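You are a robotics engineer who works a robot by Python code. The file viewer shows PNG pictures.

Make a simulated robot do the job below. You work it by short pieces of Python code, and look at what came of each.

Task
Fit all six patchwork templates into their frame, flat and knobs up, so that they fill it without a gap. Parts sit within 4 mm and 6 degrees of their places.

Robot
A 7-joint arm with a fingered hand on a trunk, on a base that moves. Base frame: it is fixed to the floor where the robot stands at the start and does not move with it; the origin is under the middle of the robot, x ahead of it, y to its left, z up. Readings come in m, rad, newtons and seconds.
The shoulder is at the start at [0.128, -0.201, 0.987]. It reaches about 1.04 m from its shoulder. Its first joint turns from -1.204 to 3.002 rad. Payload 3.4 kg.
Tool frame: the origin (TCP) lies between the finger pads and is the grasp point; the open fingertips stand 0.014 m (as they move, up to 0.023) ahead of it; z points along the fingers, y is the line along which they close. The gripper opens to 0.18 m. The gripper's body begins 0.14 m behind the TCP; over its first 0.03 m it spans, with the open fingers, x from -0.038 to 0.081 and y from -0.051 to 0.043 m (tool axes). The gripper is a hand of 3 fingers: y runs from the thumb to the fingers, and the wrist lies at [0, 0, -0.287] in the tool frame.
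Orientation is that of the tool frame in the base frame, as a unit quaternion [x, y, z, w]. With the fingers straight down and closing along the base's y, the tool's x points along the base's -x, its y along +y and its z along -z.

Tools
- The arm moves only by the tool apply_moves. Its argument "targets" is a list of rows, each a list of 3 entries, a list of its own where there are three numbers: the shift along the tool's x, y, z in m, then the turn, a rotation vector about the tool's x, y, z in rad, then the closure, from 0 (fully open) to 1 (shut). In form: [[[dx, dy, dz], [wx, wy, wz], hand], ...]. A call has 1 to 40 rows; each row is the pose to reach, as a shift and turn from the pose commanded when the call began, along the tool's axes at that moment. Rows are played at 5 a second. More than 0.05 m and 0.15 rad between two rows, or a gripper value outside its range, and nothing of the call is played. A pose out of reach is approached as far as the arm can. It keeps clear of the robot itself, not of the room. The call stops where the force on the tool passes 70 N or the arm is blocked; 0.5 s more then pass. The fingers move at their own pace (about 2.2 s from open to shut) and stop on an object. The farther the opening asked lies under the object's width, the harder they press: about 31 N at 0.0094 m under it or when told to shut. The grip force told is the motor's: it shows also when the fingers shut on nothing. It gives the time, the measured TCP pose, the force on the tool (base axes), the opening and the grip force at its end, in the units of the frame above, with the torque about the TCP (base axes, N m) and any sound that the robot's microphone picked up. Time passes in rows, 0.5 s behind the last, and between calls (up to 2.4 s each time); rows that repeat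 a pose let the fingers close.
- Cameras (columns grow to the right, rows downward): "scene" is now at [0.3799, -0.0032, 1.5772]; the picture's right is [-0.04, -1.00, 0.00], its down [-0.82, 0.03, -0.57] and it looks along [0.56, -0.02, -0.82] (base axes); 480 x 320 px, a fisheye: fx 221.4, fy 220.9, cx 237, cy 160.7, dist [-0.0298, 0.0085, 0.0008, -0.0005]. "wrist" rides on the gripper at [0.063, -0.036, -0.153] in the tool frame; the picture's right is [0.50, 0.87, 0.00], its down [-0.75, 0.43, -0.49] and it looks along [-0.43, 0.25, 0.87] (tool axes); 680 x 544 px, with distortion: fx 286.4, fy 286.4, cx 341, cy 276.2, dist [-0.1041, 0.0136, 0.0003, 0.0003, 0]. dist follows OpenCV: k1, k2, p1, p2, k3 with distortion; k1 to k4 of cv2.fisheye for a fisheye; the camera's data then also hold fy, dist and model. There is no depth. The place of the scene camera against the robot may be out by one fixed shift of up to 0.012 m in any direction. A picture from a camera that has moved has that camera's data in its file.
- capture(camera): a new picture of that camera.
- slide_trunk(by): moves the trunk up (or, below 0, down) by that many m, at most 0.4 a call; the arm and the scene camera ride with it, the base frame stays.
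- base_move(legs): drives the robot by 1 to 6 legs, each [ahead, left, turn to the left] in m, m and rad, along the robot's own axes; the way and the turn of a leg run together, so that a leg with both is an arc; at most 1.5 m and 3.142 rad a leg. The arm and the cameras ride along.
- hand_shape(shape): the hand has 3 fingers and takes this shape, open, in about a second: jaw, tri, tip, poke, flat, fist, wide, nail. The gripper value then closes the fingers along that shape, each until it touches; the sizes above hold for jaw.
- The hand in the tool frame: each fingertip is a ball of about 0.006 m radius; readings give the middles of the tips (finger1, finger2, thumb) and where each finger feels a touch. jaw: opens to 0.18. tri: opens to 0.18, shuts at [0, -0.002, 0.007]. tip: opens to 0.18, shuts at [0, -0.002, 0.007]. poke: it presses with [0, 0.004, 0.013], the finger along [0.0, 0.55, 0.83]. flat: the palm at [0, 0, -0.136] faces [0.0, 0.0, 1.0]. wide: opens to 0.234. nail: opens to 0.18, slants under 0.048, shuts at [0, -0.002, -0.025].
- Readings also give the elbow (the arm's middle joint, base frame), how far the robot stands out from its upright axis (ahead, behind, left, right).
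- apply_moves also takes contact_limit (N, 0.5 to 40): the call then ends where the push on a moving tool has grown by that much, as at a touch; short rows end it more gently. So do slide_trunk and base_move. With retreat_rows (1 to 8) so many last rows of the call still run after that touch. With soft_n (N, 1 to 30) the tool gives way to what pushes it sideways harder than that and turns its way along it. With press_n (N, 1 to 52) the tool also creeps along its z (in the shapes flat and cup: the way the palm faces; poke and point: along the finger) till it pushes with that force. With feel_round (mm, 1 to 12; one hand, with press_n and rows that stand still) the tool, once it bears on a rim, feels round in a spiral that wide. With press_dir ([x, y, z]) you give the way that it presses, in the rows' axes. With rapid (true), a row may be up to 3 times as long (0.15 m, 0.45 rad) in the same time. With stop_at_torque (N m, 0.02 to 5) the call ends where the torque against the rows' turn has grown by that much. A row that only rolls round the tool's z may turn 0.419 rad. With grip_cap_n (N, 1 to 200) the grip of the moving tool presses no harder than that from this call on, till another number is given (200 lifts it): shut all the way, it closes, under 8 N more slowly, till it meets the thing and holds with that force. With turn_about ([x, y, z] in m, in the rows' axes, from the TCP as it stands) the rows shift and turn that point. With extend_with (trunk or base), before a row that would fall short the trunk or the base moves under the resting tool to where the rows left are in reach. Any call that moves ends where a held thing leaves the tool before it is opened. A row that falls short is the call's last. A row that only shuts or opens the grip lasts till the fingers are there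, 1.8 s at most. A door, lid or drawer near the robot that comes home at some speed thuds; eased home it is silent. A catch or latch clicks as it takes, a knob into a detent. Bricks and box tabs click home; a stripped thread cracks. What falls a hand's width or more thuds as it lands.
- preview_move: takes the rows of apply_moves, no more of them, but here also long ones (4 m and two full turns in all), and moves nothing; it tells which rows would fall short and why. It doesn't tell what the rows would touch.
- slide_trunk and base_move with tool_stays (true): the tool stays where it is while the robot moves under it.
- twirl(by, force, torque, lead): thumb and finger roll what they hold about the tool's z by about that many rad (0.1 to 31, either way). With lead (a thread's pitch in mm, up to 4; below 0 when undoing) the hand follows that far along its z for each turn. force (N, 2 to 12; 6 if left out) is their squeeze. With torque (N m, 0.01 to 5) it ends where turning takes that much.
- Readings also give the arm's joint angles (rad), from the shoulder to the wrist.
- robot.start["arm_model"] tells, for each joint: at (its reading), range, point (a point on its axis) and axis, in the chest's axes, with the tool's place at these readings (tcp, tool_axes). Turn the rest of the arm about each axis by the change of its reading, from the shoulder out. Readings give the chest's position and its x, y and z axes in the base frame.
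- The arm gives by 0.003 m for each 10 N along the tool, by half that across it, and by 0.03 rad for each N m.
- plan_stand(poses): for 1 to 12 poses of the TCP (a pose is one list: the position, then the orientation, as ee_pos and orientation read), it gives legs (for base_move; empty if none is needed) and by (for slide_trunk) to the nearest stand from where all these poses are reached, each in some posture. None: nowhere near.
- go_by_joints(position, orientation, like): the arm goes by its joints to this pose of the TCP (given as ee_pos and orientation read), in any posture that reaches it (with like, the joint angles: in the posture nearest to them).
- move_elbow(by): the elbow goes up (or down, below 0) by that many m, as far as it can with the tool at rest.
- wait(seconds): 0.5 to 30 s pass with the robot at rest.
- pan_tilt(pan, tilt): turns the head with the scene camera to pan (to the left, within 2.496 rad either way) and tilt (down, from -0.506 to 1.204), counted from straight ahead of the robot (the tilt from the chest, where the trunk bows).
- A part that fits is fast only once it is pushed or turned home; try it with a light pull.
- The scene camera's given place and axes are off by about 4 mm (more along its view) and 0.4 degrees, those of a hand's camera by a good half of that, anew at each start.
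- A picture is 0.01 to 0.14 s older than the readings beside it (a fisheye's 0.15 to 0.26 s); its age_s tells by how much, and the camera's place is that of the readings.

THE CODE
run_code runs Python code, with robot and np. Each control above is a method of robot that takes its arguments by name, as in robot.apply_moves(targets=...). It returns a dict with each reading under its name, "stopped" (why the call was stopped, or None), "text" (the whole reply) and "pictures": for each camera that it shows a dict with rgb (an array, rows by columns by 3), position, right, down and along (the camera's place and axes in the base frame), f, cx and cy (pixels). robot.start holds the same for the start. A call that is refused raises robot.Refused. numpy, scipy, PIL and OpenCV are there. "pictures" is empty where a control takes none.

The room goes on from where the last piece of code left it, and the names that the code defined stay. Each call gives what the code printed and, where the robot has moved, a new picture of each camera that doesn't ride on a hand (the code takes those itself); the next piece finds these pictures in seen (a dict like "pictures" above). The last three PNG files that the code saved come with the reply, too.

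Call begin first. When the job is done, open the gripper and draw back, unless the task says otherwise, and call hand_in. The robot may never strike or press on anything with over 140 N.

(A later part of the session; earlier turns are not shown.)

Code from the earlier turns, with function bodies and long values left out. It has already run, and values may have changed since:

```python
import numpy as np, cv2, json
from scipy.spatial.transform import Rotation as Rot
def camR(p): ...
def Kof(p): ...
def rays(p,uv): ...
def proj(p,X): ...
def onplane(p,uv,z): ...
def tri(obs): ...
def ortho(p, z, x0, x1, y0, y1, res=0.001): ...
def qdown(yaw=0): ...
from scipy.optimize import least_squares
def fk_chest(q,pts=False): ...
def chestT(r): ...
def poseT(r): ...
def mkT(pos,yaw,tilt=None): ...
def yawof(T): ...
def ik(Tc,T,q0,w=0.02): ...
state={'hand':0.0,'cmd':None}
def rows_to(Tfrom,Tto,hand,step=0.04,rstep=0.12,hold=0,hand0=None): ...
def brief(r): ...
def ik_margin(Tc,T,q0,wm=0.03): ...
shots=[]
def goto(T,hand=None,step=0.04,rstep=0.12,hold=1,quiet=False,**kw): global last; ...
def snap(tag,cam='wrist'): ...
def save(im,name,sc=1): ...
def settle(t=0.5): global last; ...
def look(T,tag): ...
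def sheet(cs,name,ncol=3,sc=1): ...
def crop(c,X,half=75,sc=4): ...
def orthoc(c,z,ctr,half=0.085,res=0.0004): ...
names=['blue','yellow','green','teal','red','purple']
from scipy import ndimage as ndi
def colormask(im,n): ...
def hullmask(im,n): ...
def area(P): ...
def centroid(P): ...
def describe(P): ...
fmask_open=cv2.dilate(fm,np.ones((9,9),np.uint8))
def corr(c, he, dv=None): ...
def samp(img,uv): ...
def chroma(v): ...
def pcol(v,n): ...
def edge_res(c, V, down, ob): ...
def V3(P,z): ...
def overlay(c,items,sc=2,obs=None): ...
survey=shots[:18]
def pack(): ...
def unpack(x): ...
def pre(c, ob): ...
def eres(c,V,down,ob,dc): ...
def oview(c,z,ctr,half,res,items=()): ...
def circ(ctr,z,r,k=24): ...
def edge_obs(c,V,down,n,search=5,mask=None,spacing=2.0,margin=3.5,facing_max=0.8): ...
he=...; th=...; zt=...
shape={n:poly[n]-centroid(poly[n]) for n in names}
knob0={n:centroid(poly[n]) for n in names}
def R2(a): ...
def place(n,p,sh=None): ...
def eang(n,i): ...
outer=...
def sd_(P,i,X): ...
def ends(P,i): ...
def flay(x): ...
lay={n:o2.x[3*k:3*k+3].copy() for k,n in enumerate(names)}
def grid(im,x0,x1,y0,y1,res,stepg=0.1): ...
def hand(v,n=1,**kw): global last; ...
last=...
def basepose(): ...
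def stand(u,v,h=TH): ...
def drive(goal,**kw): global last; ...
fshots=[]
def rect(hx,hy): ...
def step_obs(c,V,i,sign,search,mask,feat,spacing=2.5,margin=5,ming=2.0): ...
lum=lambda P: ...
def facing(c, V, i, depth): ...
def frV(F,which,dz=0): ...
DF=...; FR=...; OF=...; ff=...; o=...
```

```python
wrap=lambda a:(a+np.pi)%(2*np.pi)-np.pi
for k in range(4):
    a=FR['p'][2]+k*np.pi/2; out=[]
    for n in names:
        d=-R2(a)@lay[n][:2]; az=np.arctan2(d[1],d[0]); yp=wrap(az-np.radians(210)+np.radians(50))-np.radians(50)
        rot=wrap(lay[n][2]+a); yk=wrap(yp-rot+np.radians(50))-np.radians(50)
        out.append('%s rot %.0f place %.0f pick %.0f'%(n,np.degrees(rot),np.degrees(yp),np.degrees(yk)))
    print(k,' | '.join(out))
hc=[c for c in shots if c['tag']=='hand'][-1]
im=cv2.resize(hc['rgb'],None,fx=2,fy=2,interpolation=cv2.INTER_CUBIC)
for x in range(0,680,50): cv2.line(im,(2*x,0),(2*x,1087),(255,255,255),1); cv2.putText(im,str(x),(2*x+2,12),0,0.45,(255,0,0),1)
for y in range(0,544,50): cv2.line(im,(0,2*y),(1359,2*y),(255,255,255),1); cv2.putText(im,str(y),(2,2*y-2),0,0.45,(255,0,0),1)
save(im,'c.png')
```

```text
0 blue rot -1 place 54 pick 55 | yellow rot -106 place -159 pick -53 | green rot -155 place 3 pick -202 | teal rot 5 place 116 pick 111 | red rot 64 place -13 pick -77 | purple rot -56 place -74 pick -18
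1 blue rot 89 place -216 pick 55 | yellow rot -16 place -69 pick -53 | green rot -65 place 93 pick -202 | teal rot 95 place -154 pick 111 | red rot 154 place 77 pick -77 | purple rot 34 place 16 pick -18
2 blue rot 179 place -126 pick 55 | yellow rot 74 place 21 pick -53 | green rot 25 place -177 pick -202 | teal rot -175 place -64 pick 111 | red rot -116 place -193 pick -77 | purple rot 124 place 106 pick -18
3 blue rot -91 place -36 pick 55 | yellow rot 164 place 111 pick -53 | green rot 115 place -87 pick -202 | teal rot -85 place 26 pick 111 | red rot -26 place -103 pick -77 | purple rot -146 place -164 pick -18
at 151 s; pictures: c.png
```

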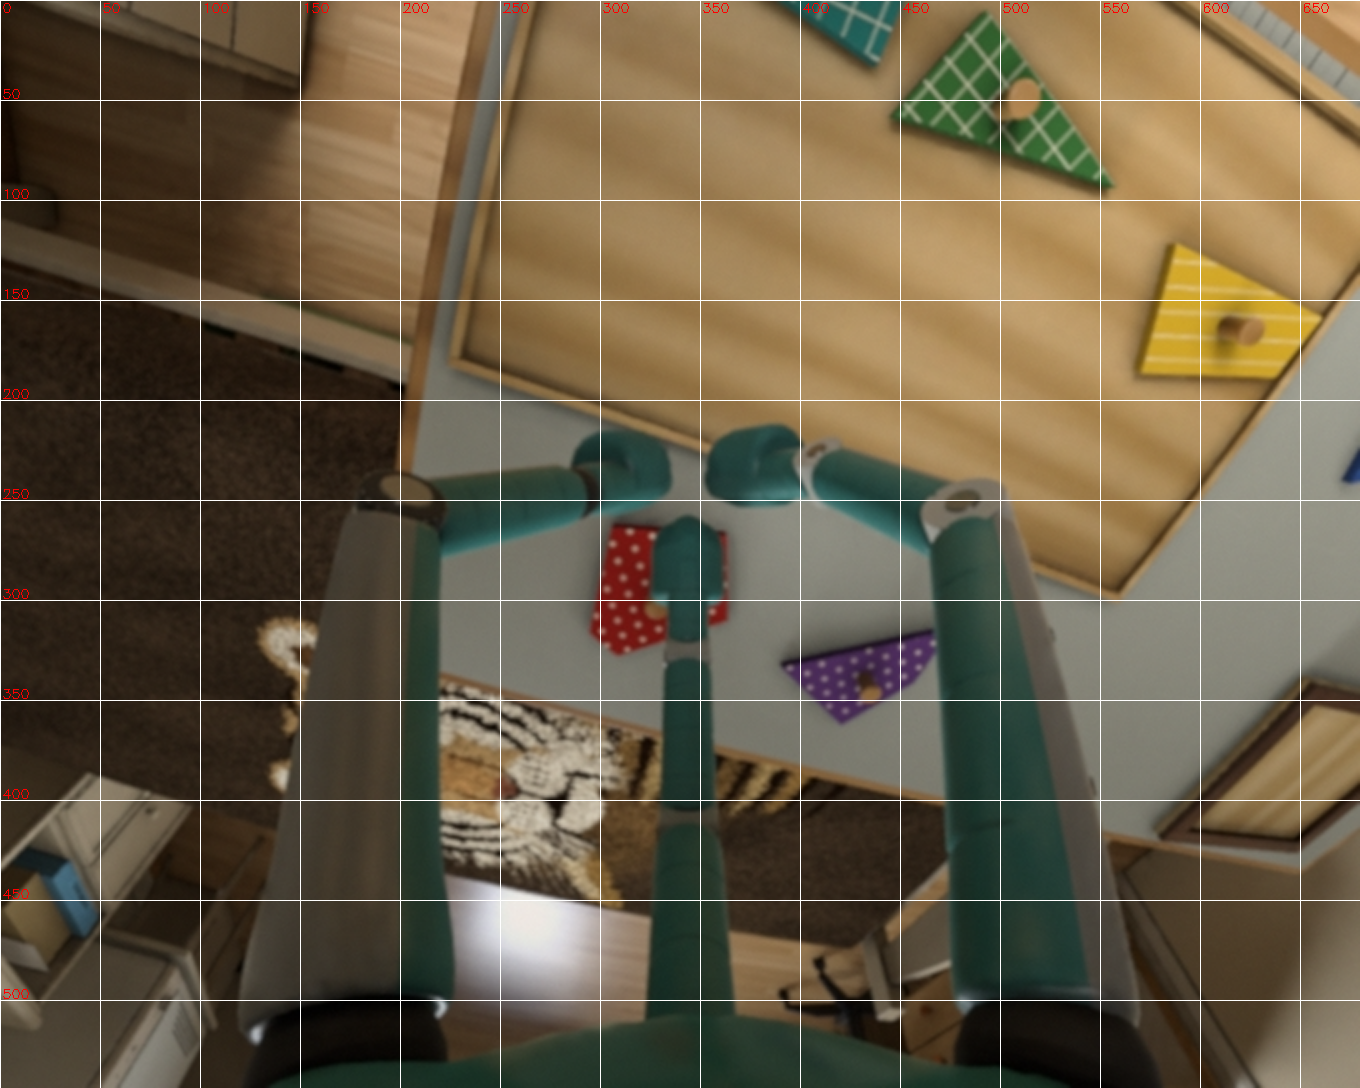

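```python
fm=np.zeros((544,680),np.uint8)
for pg in ([(283,230),(292,215),(315,212),(336,226),(339,246),(322,255),(295,264),(223,280),(222,430),(230,490),(226,544),(116,544),(118,500),(140,410),(172,258),(182,238),(200,232),(220,238)],
           [(350,240),(356,220),(382,209),(402,217),(420,216),(424,225),(465,238),(500,237),(512,262),(530,315),(552,390),(574,500),(574,544),(474,544),(474,490),(462,282),(405,254),(385,256),(356,254)],
           [(323,278),(333,258),(353,256),(364,278),(363,300),(357,306),(361,410),(369,510),(320,510),(328,410),(330,306),(323,300)],[(130,544),(230,520),(340,503),(450,520),(560,544)],[(325,222),(365,222),(365,265),(325,265)]):
    cv2.fillPoly(fm,[np.array(pg,np.int32)],1)
fmask_shut=cv2.dilate(fm,np.ones((7,7),np.uint8))
PP={n:np.r_[knob0[n],0.0] for n in names}   # present pose of each template
def rob(r,fs): return fs*np.sign(r)*np.sqrt(np.log1p((r/fs)**2))
def locate(n,c,p0,z,mask,searches=(14,6,3,2),verbose=True):
    cc=corr(c,he); p=np.array(p0,float); dn=np.array([0,0,-th]); dz=0
    for s_ in searches:
        ob=edge_obs(cc,V3(place(n,p),z+dz),dn,n,s_,mask); dc=pre(c,ob); fs=max(0.3,s_/5)
        g=lambda x:np.r_[rob(eres(cc,V3(place(n,x[:3]),z+x[3]),dn,ob,dc)*np.where(ob[:,1]>0,0.5,1),fs),x[3]/0.0007]
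        o=least_squares(g,np.r_[p,dz],x_scale=[.001,.001,.02,.001]); p=o.x[:3]; dz=o.x[3]
    if verbose: print(n,'at',np.round(p[:2],4),'ang %.2f'%np.degrees(p[2]),'dz %.4f'%dz,'n',len(ob),'med %.2f'%np.median(np.abs(o.fun[:-1])),'edges',np.bincount(ob[:,0].astype(int)))
    return p
def safe_goto(T,**kw):
    pv=robot.preview_move(targets=rows_to(poseT(last),T,state['hand']))['text']
    if 'would fall short' in pv: raise RuntimeError(pv)
    return goto(T,**kw)
def above(n,yaw,h=0.075):
    Tt=mkT([*PP[n][:2],zt[n]+h],np.radians(yaw)); safe_goto(Tt,hold=2,quiet=True); settle(); brief(last)
    c=snap('pick_'+n); PP[n]=locate(n,c,PP[n],zt[n],fmask_open); return c
safe_goto(mkT([0.72,0.25,0.96],np.radians(-60)))
c=above('yellow',-30)
print(knob0['yellow'])
save(overlay(corr(c,he),[(V3(place('yellow',PP['yellow']),zt['yellow']),(255,255,255))],2),'c.png')
```

```text
t 153.5 pos [0.7208, 0.2495, 0.96] yaw -60.3 tilt [ 0.002 -0.001] F [-0.4, 0.1, -0.2] w 0.1799 ff 0.1 q [2.31, 0.99, -1.63, 1.87, 1.92, -1.81, 0.23] stop None
t 156.3 pos [0.5225, 0.0037, 0.9067] yaw -29.9 tilt [ 0.002 -0.001] F [0.0, -0.6, 0.3] w 0.1799 ff 0.0 q [2.21, 1.64, -1.51, 1.96, 1.72, -1.98, -0.86] stop None
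yellow at [0.5229 0.0049] ang 0.05 dz 0.0003 n 145 med 0.05 edges [11 59 23 52]
[0.52271434 0.00406356]
at 156 s; pictures: scene, c.png
```

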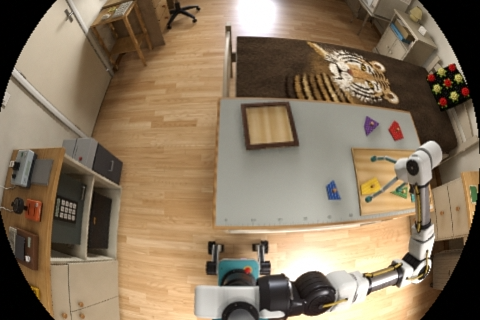

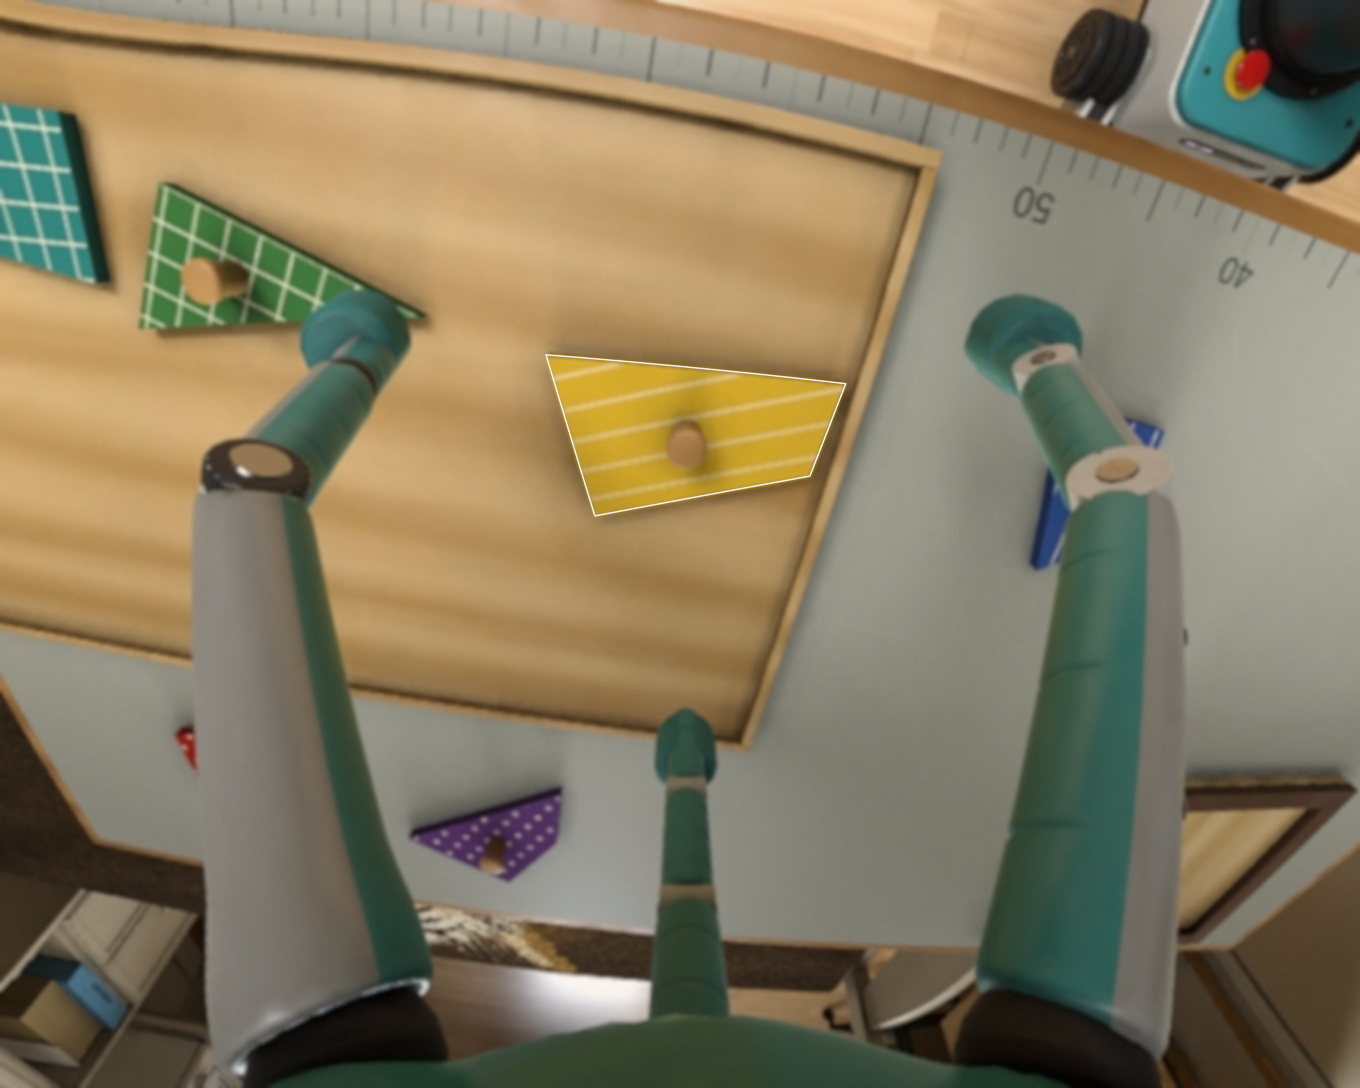

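```python
def camT(c):
    T=np.eye(4); T[:3,:3]=Rot.from_matrix(camR(c)).as_matrix(); T[:3,3]=c['position']; return T
Xs=[np.linalg.inv(poseT(c['r']))@camT(c) for c in survey+fshots]
Xc=np.eye(4); Xc[:3,3]=np.mean([X[:3,3] for X in Xs],0); Xc[:3,:3]=Rot.from_matrix([X[:3,:3] for X in Xs]).mean().as_matrix()
print(Xc[:3,3],np.std([X[:3,3] for X in Xs],0))
def toolT(c): return camT(c)@np.linalg.inv(Xc)      # tool pose implied by an (uncorrected) picture
def move_from(Tfrom,Tto,step=0.04,rstep=0.12,hold=2,quiet=False,**kw):
    global last
    rows=rows_to(Tfrom,Tto,state['hand'],step,rstep,hold); assert len(rows)<=40
    last=robot.apply_moves(targets=rows,**kw)
    if not quiet: brief(last)
    return last
def descend(n,c,yaw,h=0.018):
    hand(0.78,1)
    T1=mkT([*PP[n][:2],zt[n]+0.045],np.radians(yaw)); move_from(toolT(c),T1,step=0.015)
    T2=mkT([*PP[n][:2],zt[n]+h],np.radians(yaw)); move_from(T1,T2,step=0.005,contact_limit=4)
    settle(); print(last['fingertips'],last['contact_force'],[ (k,v) for k,v in last.items() if 'touch' in k])
    return snap('down_'+n)
c2=descend('yellow',c,-30)
p=locate('yellow',c2,PP['yellow'],zt['yellow'],fmask_shut,(4,2,2))
print('knob in tool',np.round((np.linalg.inv(toolT(c2))@np.r_[p[:2],zt['yellow'],1])[:3],4))
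save(overlay(corr(c2,he),[(V3(place('yellow',p),zt['yellow']),(255,255,255))],3)[300:1200,500:1550],'c.png')
```

```text
[ 0.06348793 -0.03649374 -0.15374939] [0.00092261 0.00101349 0.00076135]
t 161.1 pos [0.5252, 0.0048, 0.8782] yaw -30.0 tilt [-0.008  0.002] F [0.2, -0.3, -1.1] w 0.0395 ff 0.0 q [2.17, 1.66, -1.53, 1.99, 1.7, -1.93, -0.86] stop None
t 162.9 pos [0.5235, 0.0045, 0.8516] yaw -30.0 tilt [-0.008  0.002] F [0.7, 0.0, 0.9] w 0.0395 ff 0.0 q [2.12, 1.68, -1.56, 2.01, 1.67, -1.86, -0.87] stop None
[[0.0233, 0.0136, 0.0069], [-0.0238, 0.0128, 0.0067], [0.0002, -0.0258, 0.0075]] [0.1, -0.9, 0.1] []
Traceback (most recent call last):
  File "code30", line 21, in <module>
    p=locate('yellow',c2,PP['yellow'],zt['yellow'],fmask_shut,(4,2,2))
  File "code29", line 13, in locate
    ob=edge_obs(cc,V3(place(n,p),z+dz),dn,n,s_,mask); dc=pre(c,ob); fs=max(0.3,s_/5)
                                                         ~~~^^^^^^
  File "code17", line 15, in pre
    return rays(c,ob[:,2:4])@camR(c)
           ~~~~^^^^^^^^^^^^^
  File "code2", line 10, in rays
    n=cv2.undistortPointsIter(uv,Kof(p),np.array(p['dist'],float),None,None,(3,100,1e-10))
cv2.error: OpenCV(4.12.0) /io/opencv/modules/calib3d/src/undistort.dispatch.cpp:347: error: (-215:Assertion failed) CV_IS_MAT(_src) && CV_IS_MAT(_dst) && (_src->rows == 1 || _src->cols == 1) && (_dst->rows == 1 || _dst->cols == 1) && _src->cols + _src->rows - 1 == _dst->rows + _dst->cols - 1 && (CV_MAT_TYPE(_src->type) == CV_32FC2 || CV_MAT_TYPE(_src->type) == CV_64FC2) && (CV_MAT_TYPE(_dst->type) == CV_32FC2 || CV_MAT_TYPE(_dst->type) == CV_64FC2) in function 'cvUndistortPointsInternal'
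at 163 s; pictures: scene
```

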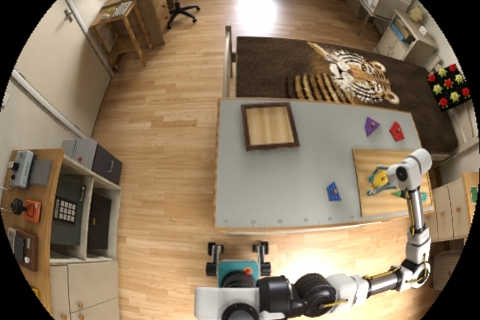

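```python
save(overlay(corr(c2,he),[(V3(place('yellow',PP['yellow']),zt['yellow']),(255,255,255))],3)[300:1200,500:1550],'c.png')
print(c2['rgb'][200:215:5,300:380:20],cv2.cvtColor(c2['rgb'],cv2.COLOR_RGB2HSV)[200:215:5,300:380:20])
print(last['text'])
```

```text
[[[154 126  85]
  [162 130  84]
  [171 138  87]
  [161 127  80]]

 [[ 87  94  75]
  [159 131  88]
  [177 144  94]
  [162 131  83]]

 [[ 51  83  72]
  [158 130  88]
  [179 148 101]
  [165 135  91]]] [[[ 18 114 154]
  [ 18 123 162]
  [ 18 125 171]
  [ 17 128 161]]

 [[ 41  52  94]
  [ 18 114 159]
  [ 18 120 177]
  [ 18 124 162]]

 [[ 80  98  83]
  [ 18 113 158]
  [ 18 111 179]
  [ 18 114 165]]]
time: 163.4
ee_pos: [0.5235, 0.0046, 0.8515]
orientation: [0.259, 0.966, 0.0, -0.004]
contact_force: [0.1, -0.9, 0.1]
mean force: [-0.08, -0.02, -0.12]
ft_torque: [0.0, 0.03, -0.06]
gripper_width: 0.0395
finger_force: 0.0
shape: jaw
fingertips: [[0.0233, 0.0136, 0.0069], [-0.0238, 0.0128, 0.0067], [0.0002, -0.0258, 0.0075]]
joint angles: [2.124, 1.679, -1.557, 2.009, 1.669, -1.859, -0.867]
elbow: [0.1729, 0.0464, 1.0425]
trunk travel left (down, up): [-0.155, 0.388]
robot x, y, heading: [0.1803, 0.639, -0.159]
stands out: [0.518, 0.284, 0.264, 0.659]
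chest position: [0.2585, 0.6211, 1.0489]
chest axes: [[0.9514, -0.1526, -0.2675], [0.1601, 0.9871, 0.0064], [0.2631, -0.0489, 0.9635]]
head pan, tilt: [0.0, 1.203]
at 163 s; pictures: c.png
```

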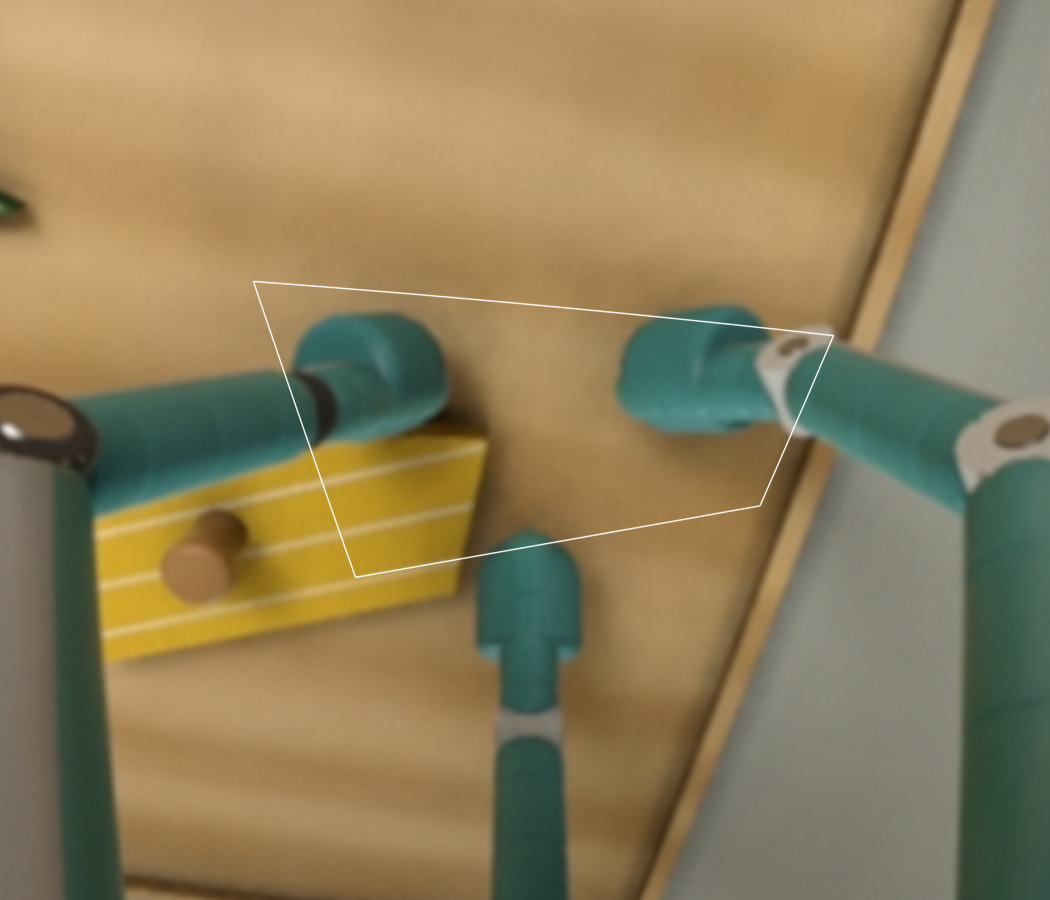

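```python
goto(mkT([0.523,0.004,0.91],np.radians(-30)),step=0.015)
hand(0.0,1); settle()
c=snap('re'); cs=snap('scene','scene')
save(overlay(corr(c,he),[(V3(place(n,PP[n]),zt[n]),(255,255,255)) for n in names],2),'c.png')
im=ortho(cs,0.828,0.3,1.05,-0.45,0.6,0.0008).copy()
for n in names:
    P=place(n,PP[n]); u=np.c_[(0.6-P[:,1])/0.0008,(1.05-P[:,0])/0.0008]; cv2.polylines(im,[u.astype(np.int32)],True,(255,255,255),1)
P=frV(FR,'o'); u=np.c_[(0.6-P[:,1])/0.0008,(1.05-P[:,0])/0.0008]; cv2.polylines(im,[u.astype(np.int32)],True,(255,255,255),1)
save(im,'d.png')
```

```text
t 164.8 pos [0.5233, 0.0032, 0.9104] yaw -29.9 tilt [0.001 0.002] F [0.3, -0.8, 0.1] w 0.0395 ff 0.1 q [2.17, 1.63, -1.44, 1.96, 1.73, -2.0, -0.85] stop None
at 167 s; pictures: scene, c.png, d.png
```

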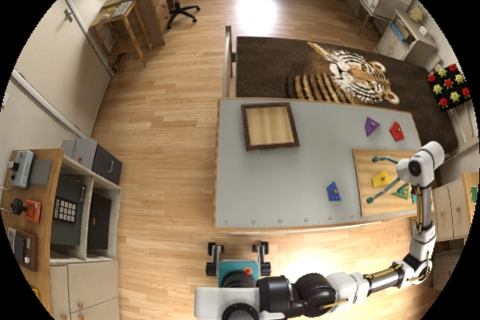

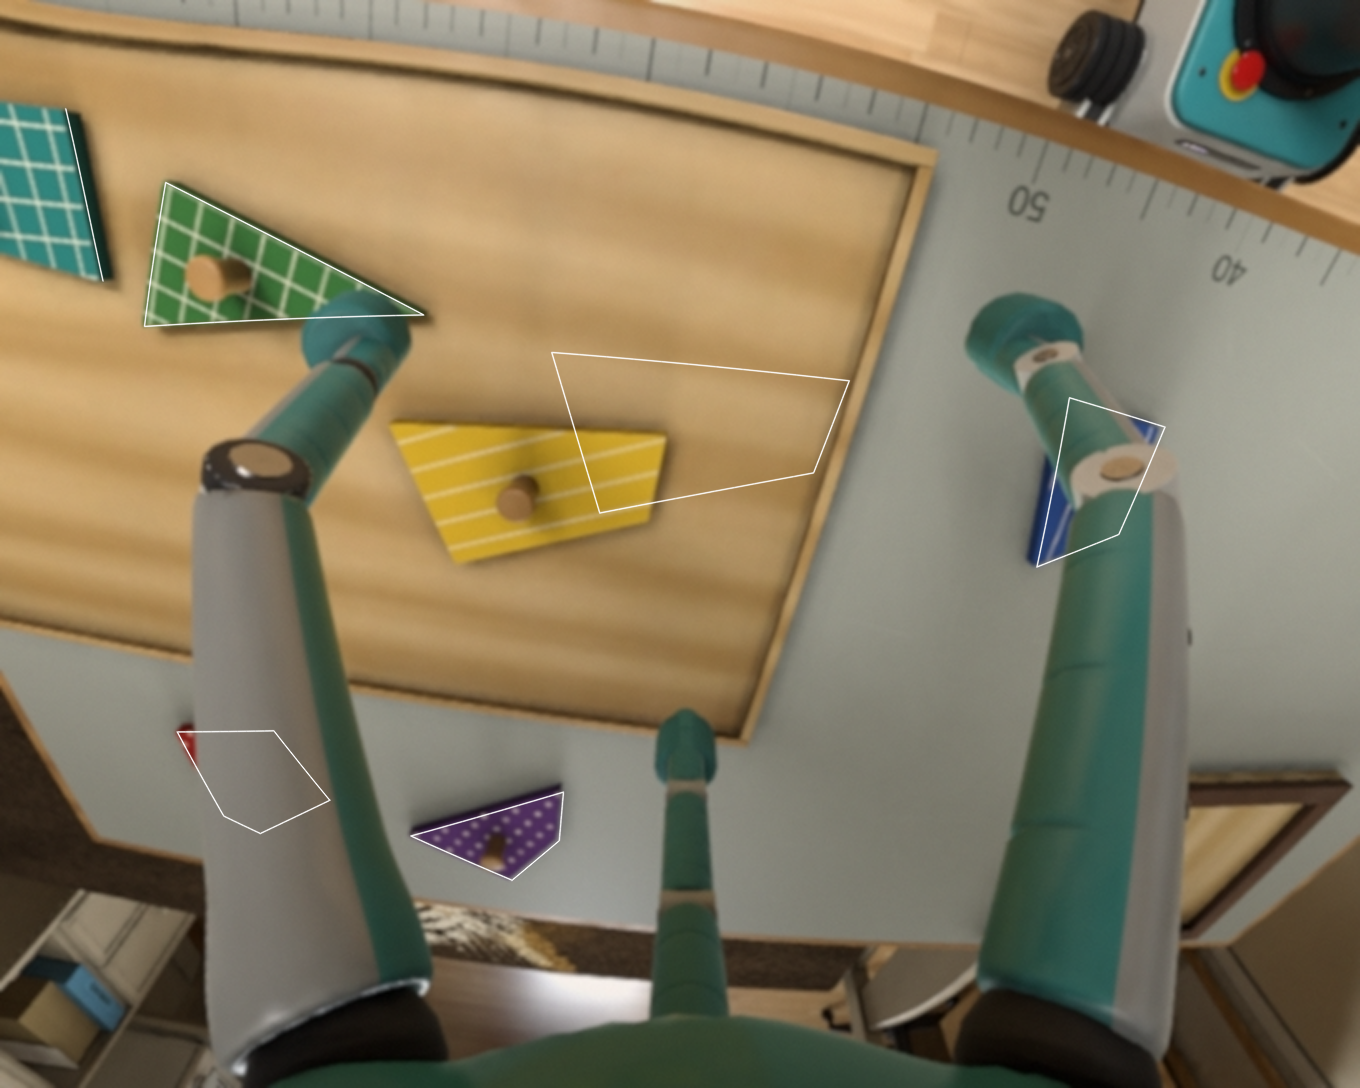

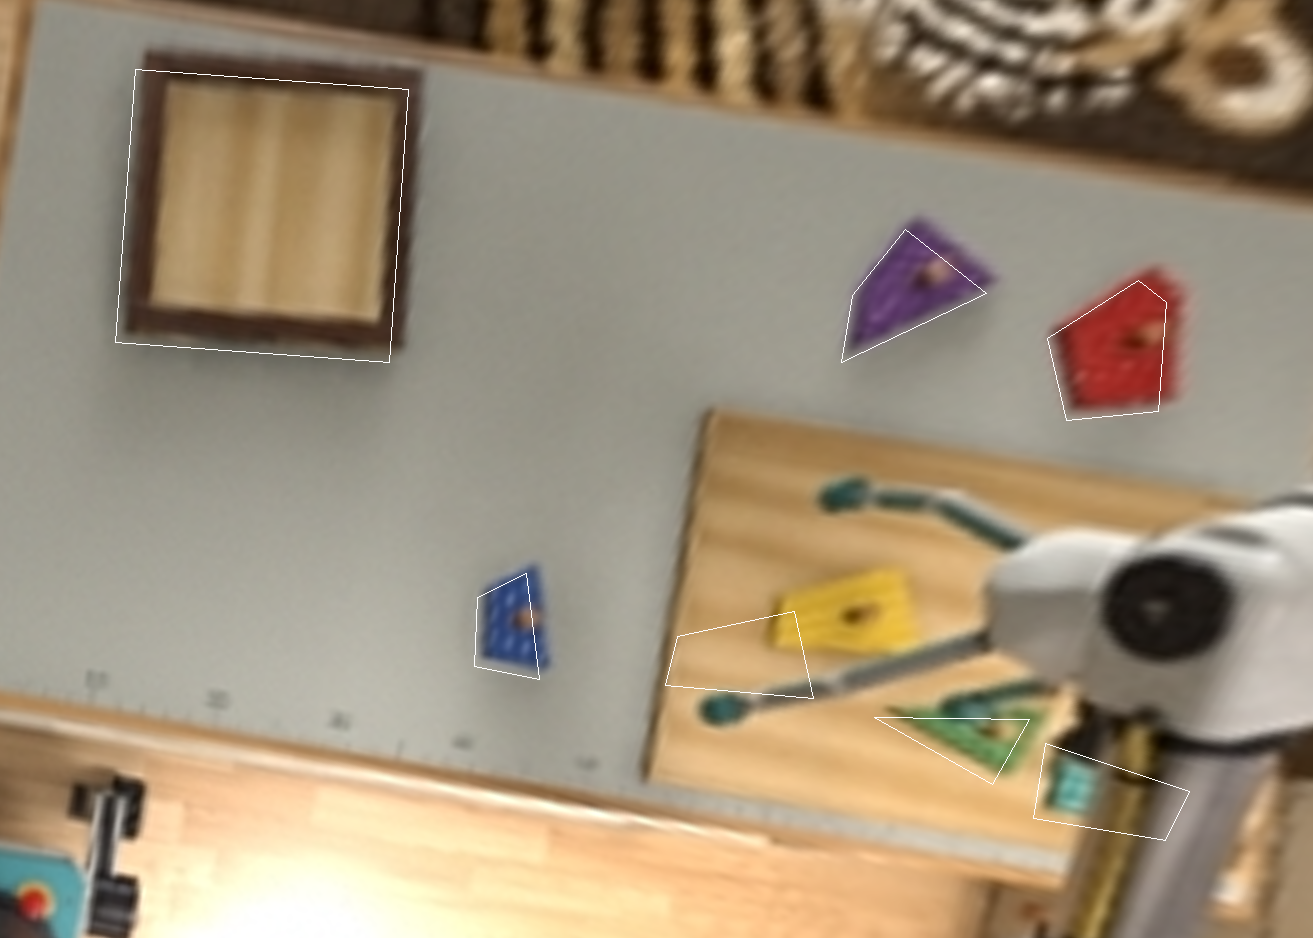

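```python
def coarse(n,c,mask,half=0.2):
    cc=corr(c,he); ctr=PP[n][:2]; res=0.0008
    c_=dict(cc); im=c['rgb'].copy(); im[mask>0]=128; c_['rgb']=im
    o=orthoc(c_,zt[n],ctr,half,res); m,h=hullmask(o,n)
    rc=np.argwhere(m>0); W=np.c_[ctr[0]+half-rc[:,0]*res,ctr[1]+half-rc[:,1]*res]; k=W.mean(0); best=[]
    for a in np.radians(np.arange(-180,180,1.0)):
        P=place(n,np.r_[k,a]); d=np.max([sd_(P,i,W[::7]) for i in range(len(P))],0); best.append(((d<0).mean(),a))
    sc,a=max(best); print('coarse',np.round(k,4),np.degrees(a).round(1),round(sc,3),'area',round(len(W)*res*res/area(shape[n]),2)); return np.r_[k,a]
PP['yellow']=locate('yellow',c,coarse('yellow',c,fmask_open),zt['yellow'],fmask_open,(6,3,2))
c=above('yellow',-30,0.065)
c2=descend('yellow',c,-30)
save(overlay(corr(c2,he),[(V3(place('yellow',PP['yellow']),zt['yellow']),(255,255,255))],3)[300:1200,500:1550],'c.png')
p=locate('yellow',c2,PP['yellow'],zt['yellow'],fmask_shut,(4,2,2))
print('knob in tool',np.round((np.linalg.inv(toolT(c2))@np.r_[p[:2],zt['yellow'],1])[:3],4))
```

```text
coarse [ 0.548  -0.0668] 2.0 0.941 area 1.06
yellow at [ 0.5485 -0.0674] ang 1.96 dz -0.0002 n 133 med 0.06 edges [12 56 21 44]
t 168.6 pos [0.5511, -0.0662, 0.8974] yaw -29.7 tilt [ 0.005 -0.005] F [0.0, -0.4, -0.8] w 0.1797 ff 0.0 q [2.1, 1.56, -1.45, 1.7, 1.62, -1.94, -1.05] stop None
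yellow at [ 0.5488 -0.0662] ang 2.08 dz 0.0002 n 154 med 0.06 edges [15 62 23 54]
t 172.5 pos [0.5483, -0.0668, 0.8777] yaw -30.3 tilt [-0.005 -0.003] F [0.2, -0.6, -0.1] w 0.0395 ff 0.2 q [2.07, 1.57, -1.47, 1.72, 1.61, -1.9, -1.04] stop None
t 174.5 pos [0.5478, -0.0652, 0.8499] yaw -30.3 tilt [-0.005 -0.003] F [0.4, 1.1, 0.2] w 0.0395 ff 0.0 q [2.02, 1.59, -1.49, 1.74, 1.6, -1.83, -1.04] stop None
[[0.0229, 0.0128, 0.007], [-0.0217, 0.0126, 0.0068], [-0.0003, -0.0262, 0.007]] [0.5, 0.8, -0.5] []
yellow at [ 0.5493 -0.0651] ang 1.94 dz 0.0008 n 104 med 0.10 edges [ 0 54 15 35]
knob in tool [-0.0019  0.0006  0.0186]
at 175 s; pictures: scene, c.png
```

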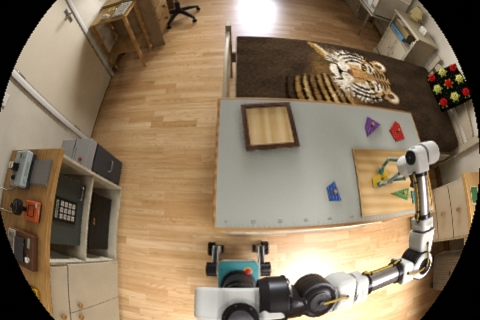

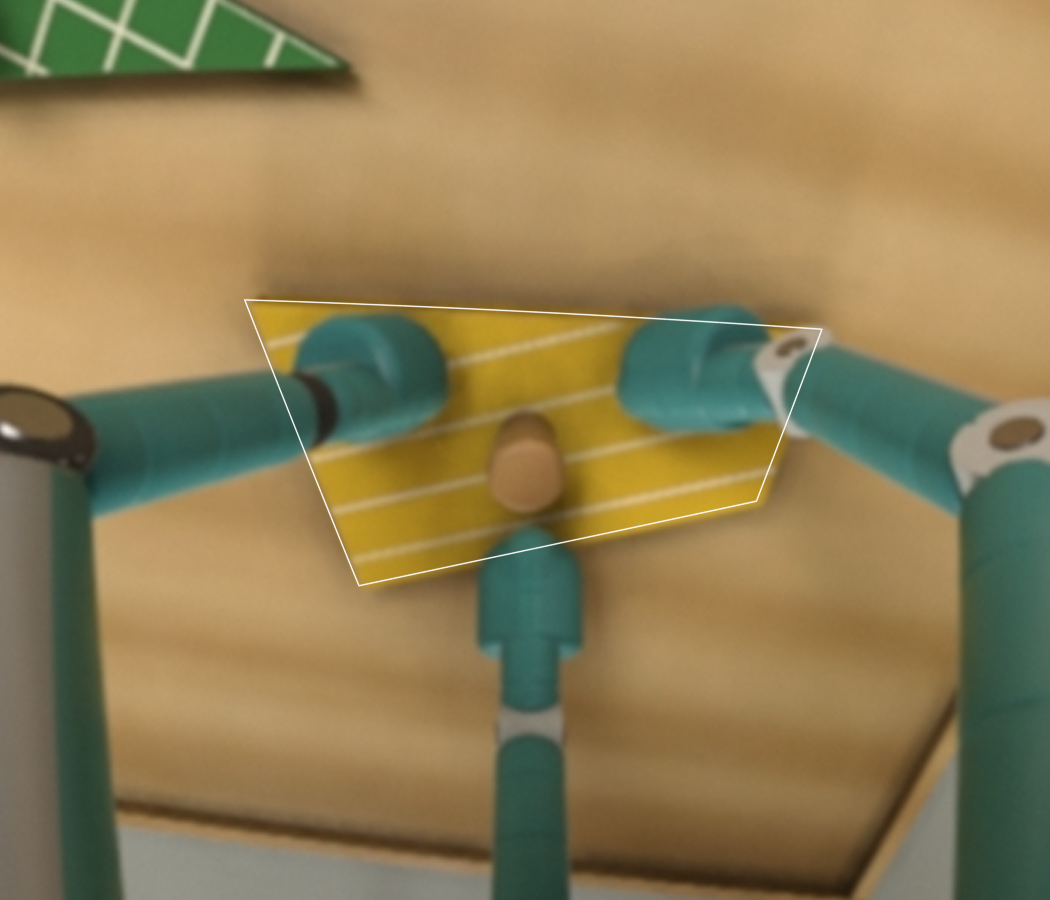

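```python
def rel(d=(0,0,0),w=(0,0,0),n=1,hold=2,quiet=False,**kw):
    global last
    d=np.array(d,float); w=np.array(w,float)
    rows=[[(d*i/n).tolist(),(w*i/n).tolist(),state['hand']] for i in range(1,n+1)]; rows+=[rows[-1]]*hold
    last=robot.apply_moves(targets=rows,**kw)
    if not quiet: brief(last)
    return last
def toolcam(c):
    # the picture with its camera placed in the tool frame
    d=dict(c); d['position']=Xc[:3,3].copy(); d['right'],d['down'],d['along']=Xc[:3,:3].T; return corr(d,he)
def T6(x):
    T=np.eye(4); T[:3,:3]=Rot.from_rotvec(x[3:6]).as_matrix(); T[:3,3]=x[:3]; return T
def app(T,P): return P@T[:3,:3].T+T[:3,3]
def pT(p,z):
    T=np.eye(4); T[:2,:2]=R2(p[2]); T[:3,3]=[p[0],p[1],z]; return T
def inhand(n,c,H0,searches=(8,4,2,2),stilt=0.01,verbose=True,mask=None):
    """H: piece top frame in the tool frame"""
    if mask is None: mask=fmask_shut
    ct=toolcam(c); S=V3(shape[n],0); x=np.zeros(6); sg=np.array([.002,.002,.002,stilt,stilt,.2])
    for s_ in searches:
        H=H0@T6(x); ob=edge_obs(ct,app(H,S),-th*H[:3,2],n,s_,mask,spacing=1.5); dc=pre(c,ob); fs=max(0.3,s_/5)
        def g(x):
            H=H0@T6(x); return np.r_[rob(eres(ct,app(H,S),-th*H[:3,2],ob,dc)*np.where(ob[:,1]>0,0.4,1),fs),x/sg*0.7]
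        o=least_squares(g,x,x_scale=sg); x=o.x
    H=H0@T6(x)
    if verbose:
        r_=eres(ct,app(H,S),-th*H[:3,2],ob,dc)
        print('in hand',np.round(H[:3,3]*1000,2),'ang %.2f'%np.degrees(np.arctan2(H[1,0],H[0,0])),'tilt deg',np.round(np.degrees(H[:2,2]),2),[(e,int(ob[ob[:,0]==e,1][0]),int((ob[:,0]==e).sum()),round(float(np.median(r_[ob[:,0]==e])),2)) for e in range(5) if (ob[:,0]==e).any()])
    return H
def grip(n,c2,p,cap=12):
    H0=np.linalg.inv(toolT(c2))@pT(p,zt[n]); k=H0[:3,3].copy()
    rel([k[0],k[1],k[2]-0.0175],quiet=True); H0[:3,3]=[0,0,0.0175]
    hand(0.88,1,grip_cap_n=cap); hand(1.0,4,grip_cap_n=cap); brief(last); print(last['fingertips'],{k:v for k,v in last.items() if 'touch' in k or 'feel' in k})
    c=snap('grip_'+n); H=inhand(n,c,H0); return H
Hh=grip('yellow',c2,p)
print(last['text'])
rel([0,0,-0.03],n=5); settle(); c3=snap('lift'); Hh=inhand('yellow',c3,Hh)
save(overlay(toolcam(c3),[(app(Hh,V3(shape['yellow'],0)),(255,255,255))],3)[300:1200,500:1550],'c.png')
```

```text
t 178.4 pos [0.5511, -0.0653, 0.8493] yaw -30.3 tilt [-0.005 -0.003] F [0.4, 0.2, -0.1] w 0.0088 ff 8.5 q [2.02, 1.58, -1.49, 1.74, 1.6, -1.83, -1.04] stop None
[[0.009, 0.0056, 0.0063], [-0.0091, 0.0052, 0.008], [0.0, -0.0087, 0.0074]] {'touch': [[0.0062, 0.0032, 0.0066], [-0.0044, 0.0033, 0.0075], [-0.0003, -0.0051, 0.0068]]}
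in hand [ 0.59  1.44 15.83] ang 145.74 tilt deg [ 0.41 -0.31] [(0, 0, 8, -0.03), (1, 1, 108, -0.01), (2, 0, 23, 0.01), (3, 0, 48, -0.0)]
time: 178.4
ee_pos: [0.5511, -0.0653, 0.8493]
orientation: [0.261, 0.965, -0.002, -0.002]
contact_force: [0.4, 0.2, -0.1]
mean force: [0.06, 0.09, 0.17]
ft_torque: [-0.01, -0.02, 0.03]
gripper_width: 0.0088
finger_force: 8.5
shape: jaw
fingertips: [[0.009, 0.0056, 0.0063], [-0.0091, 0.0052, 0.008], [0.0, -0.0087, 0.0074]]
touch: [[0.0062, 0.0032, 0.0066], [-0.0044, 0.0033, 0.0075], [-0.0003, -0.0051, 0.0068]]
joint angles: [2.018, 1.585, -1.492, 1.738, 1.602, -1.829, -1.045]
elbow: [0.2051, 0.0418, 1.0498]
joints allow a turn about the tool's z of: [4.014, -1.92]
trunk travel left (down, up): [-0.155, 0.388]
robot x, y, heading: [0.1803, 0.639, -0.159]
stands out: [0.547, 0.284, 0.264, 0.702]
chest position: [0.2588, 0.6209, 1.0479]
chest axes: [[0.9513, -0.1525, -0.2678], [0.1601, 0.9871, 0.0067], [0.2633, -0.0492, 0.9635]]
head pan, tilt: [0.0, 1.203]
t 180.1 pos [0.5518, -0.0672, 0.8807] yaw -30.3 tilt [-0.005 -0.003] F [0.2, 0.4, 0.4] w 0.0088 ff 7.7 q [2.05, 1.56, -1.44, 1.71, 1.61, -1.91, -1.04] stop None
in hand [ 0.49  1.33 15.91] ang 145.49 tilt deg [ 0.36 -0.68] [(0, 0, 8, -0.09), (1, 1, 115, 0.05), (2, 0, 23, 0.02), (3, 0, 48, 0.05)]
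at 181 s; pictures: scene, c.png
```

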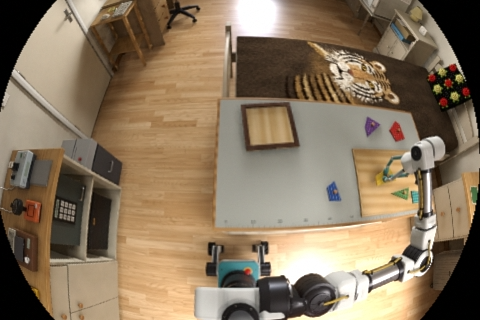

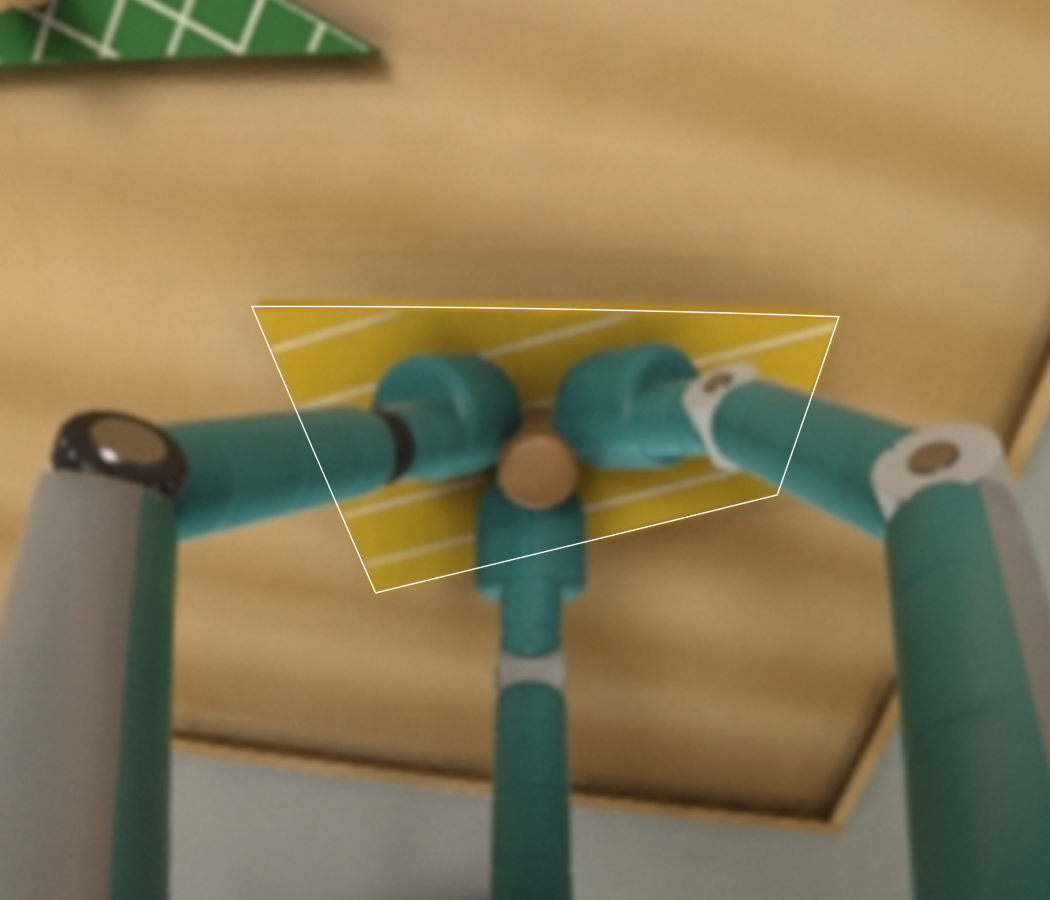

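```python
def FT(): return pT(FR['p'],FR['z'])
def heldmask(n,c,H,base):
    ct=toolcam(c); S=np.vstack([V3(shape[n],0),V3(shape[n],-th)]); u=proj(ct,app(H,S))
    m=base.copy(); mm=np.zeros_like(m); cv2.fillConvexPoly(mm,cv2.convexHull(u.astype(np.int32)),1)
    return m|cv2.dilate(mm,np.ones((9,9),np.uint8))
def framefit(c,mask,searches=(8,3,2),verbose=True):
    """frame (rim top, centre) in the tool frame"""
    ct=toolcam(c); G0=np.linalg.inv(toolT(c))@FT(); x=np.zeros(6); sg=np.array([.01,.01,.001,.002,.002,.05]); S=V3(rect(*FR['o']),0)
    for s_ in searches:
        G=G0@T6(x); V=app(G,S); cf=dict(ct); Gi=np.linalg.inv(G); cf['position']=app(Gi,ct['position']); cf['right'],cf['down'],cf['along']=(Gi[:3,:3]@camR(ct)).T
        obs=[step_obs(cf,S,e,1,s_,mask,lum,ming=6) for e in range(4) if facing(cf,S,e,0.012)<0.0002]
        ob=np.vstack([b for b in obs if len(b)>4]); dc=pre(c,ob); fs=max(0.3,s_/5)
        g=lambda x:np.r_[rob(eres(ct,app(G0@T6(x),S),np.zeros(3),ob,dc),fs),x/sg*0.7]
        o=least_squares(g,x,x_scale=sg); x=o.x
    G=G0@T6(x)
    if verbose:
        r_=eres(ct,app(G,S),np.zeros(3),ob,dc)
        print('frame shift',np.round(x[:3]*1000,2),np.round(np.degrees(x[3:]),2),[(e,int((ob[:,0]==e).sum()),round(float(np.median(r_[ob[:,0]==e])),2)) for e in range(4) if (ob[:,0]==e).any()])
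    return G
def wallgaps(n,p):
    P=place(n,p); hx,hy=FR['i']
    return {sd:np.round(1000*[ends(P,e)[:,1]+hy,hx-ends(P,e)[:,0],hy-ends(P,e)[:,1],ends(P,e)[:,0]+hx][sd],2).tolist() for m,e,sd in outer if m==n}
FR['i']=np.array([0.0905,0.0905])
def cornertarget(n,gap=0.0004):
    def g(p): return np.concatenate([np.array(v)/1000-gap for v in wallgaps_raw(n,p)])*1000
    return least_squares(lambda p:np.r_[g(p),(p-lay[n])*[1,1,0.1]],lay[n],x_scale=0.01).x
def wallgaps_raw(n,p):
    P=place(n,p); hx,hy=FR['i']
    return [1000*[ends(P,e)[:,1]+hy,hx-ends(P,e)[:,0],hy-ends(P,e)[:,1],ends(P,e)[:,0]+hx][sd] for m,e,sd in outer if m==n]
tgt={n:(cornertarget(n) if n!='red' else lay[n].copy()) for n in names}
for n in names: print(n,np.round((tgt[n]-lay[n])*[1000,1000,57.3],2),wallgaps(n,tgt[n]))
def measure(n,show=True):
    global Hh,Gf,Bp,cm
    settle(); cm=snap('place_'+n); Hh=inhand(n,cm,Hh,(3,2,2)); Gf=framefit(cm,heldmask(n,cm,Hh,fmask_shut))
    Bp=np.linalg.inv(Gf)@Hh; p=np.r_[Bp[:2,3],np.arctan2(Bp[1,0],Bp[0,0])]
    print('piece in frame: off target mm/deg',np.round(np.r_[(p[:2]-tgt[n][:2])*1000,np.degrees(wrap(p[2]-tgt[n][2]))],2),'top over rim %.2f'%(Bp[2,3]*1000),'tilt',np.round(np.degrees(Bp[:2,2]),2),'walls',wallgaps(n,p))
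    if show:
        it=[(app(Hh,V3(shape[n],0)),(255,255,255)),(app(Gf,V3(rect(*FR['o']),0)),(255,255,0)),(app(Gf,V3(rect(*FR['i']),0)),(0,255,255))]
        save(overlay(toolcam(cm),it,2),'c.png')
    return p
def bring(n,p,h,level=True,**kw):
    """move so that the held piece gets pose p in the frame, its top h over the rim"""
    global Gf,Bp
    Bt=pT(p,h)
    if not level:
        a=wrap(p[2]-np.arctan2(Bp[1,0],Bp[0,0])); Bt[:3,:3]=Rot.from_euler('z',a).as_matrix()@Bp[:3,:3]
    D=Gf@Bt@np.linalg.inv(Hh); move_from(np.eye(4),D,**kw); Gf=np.linalg.inv(D)@Gf; Bp=Bt
def carry(n,off,h=0.03):
    Tt=FT()@pT(tgt[n]+np.r_[off,0],h)@np.linalg.inv(Hh); print('yaw',np.degrees(yawof(Tt)))
    Tm=Tt.copy(); Tm[2,3]=0.92; safe_goto(Tm,step=0.03,rstep=0.1); safe_goto(Tt,step=0.012)
rel([0,0,-0.02],n=2)
carry('yellow',[0.002,0.002]); p=measure('yellow')
```

```text
blue [0.   0.07 0.16] {2: [0.4, 0.4]}
yellow [-0.48 -0.21  0.09] {0: [0.41, 0.39], 3: [0.38, 0.42]}
green [0.75 0.31 0.  ] {1: [0.32, 0.48], 2: [0.55, 0.25]}
teal [-0.68  0.28 -0.05] {2: [0.39, 0.41], 3: [0.41, 0.39]}
red [0. 0. 0.] {}
purple [ 0.42 -0.22  0.03] {0: [0.33, 0.47], 1: [0.48, 0.32]}
t 181.5 pos [0.5497, -0.0652, 0.8985] yaw -30.3 tilt [-0.005 -0.003] F [-0.2, -0.1, -1.2] w 0.0088 ff 8.8 q [2.06, 1.54, -1.41, 1.7, 1.62, -1.96, -1.04] stop None
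yaw -140.6228362175546
t 186.2 pos [0.8301, 0.3331, 0.9226] yaw -140.5 tilt [0.005 0.015] F [-0.1, -0.4, 0.3] w 0.0091 ff 8.1 q [2.15, 0.68, -1.58, 1.59, 1.82, -1.74, 1.65] stop None
t 187.4 pos [0.8323, 0.336, 0.8833] yaw -140.4 tilt [-0.001  0.015] F [0.1, 0.3, -0.8] w 0.0091 ff 9.1 q [2.1, 0.69, -1.61, 1.62, 1.79, -1.68, 1.66] stop None
in hand [ 0.75  0.93 14.87] ang 145.50 tilt deg [ 0.51 -0.68] [(0, 0, 8, -0.08), (1, 1, 120, 0.04), (2, 0, 21, -0.07), (3, 0, 47, 0.03)]
frame shift [-0.47 -0.06  0.51] [ 0.06 -0.   -0.03] [(0, 16, 0.0), (1, 98, 0.0), (3, 91, 0.02)]
piece in frame: off target mm/deg [1.02 4.52 0.15] top over rim 31.80 tilt [ 0.21 -0.08] walls {0: [4.8, 5.03], 3: [1.29, 1.51]}
at 188 s; pictures: scene, c.png
```

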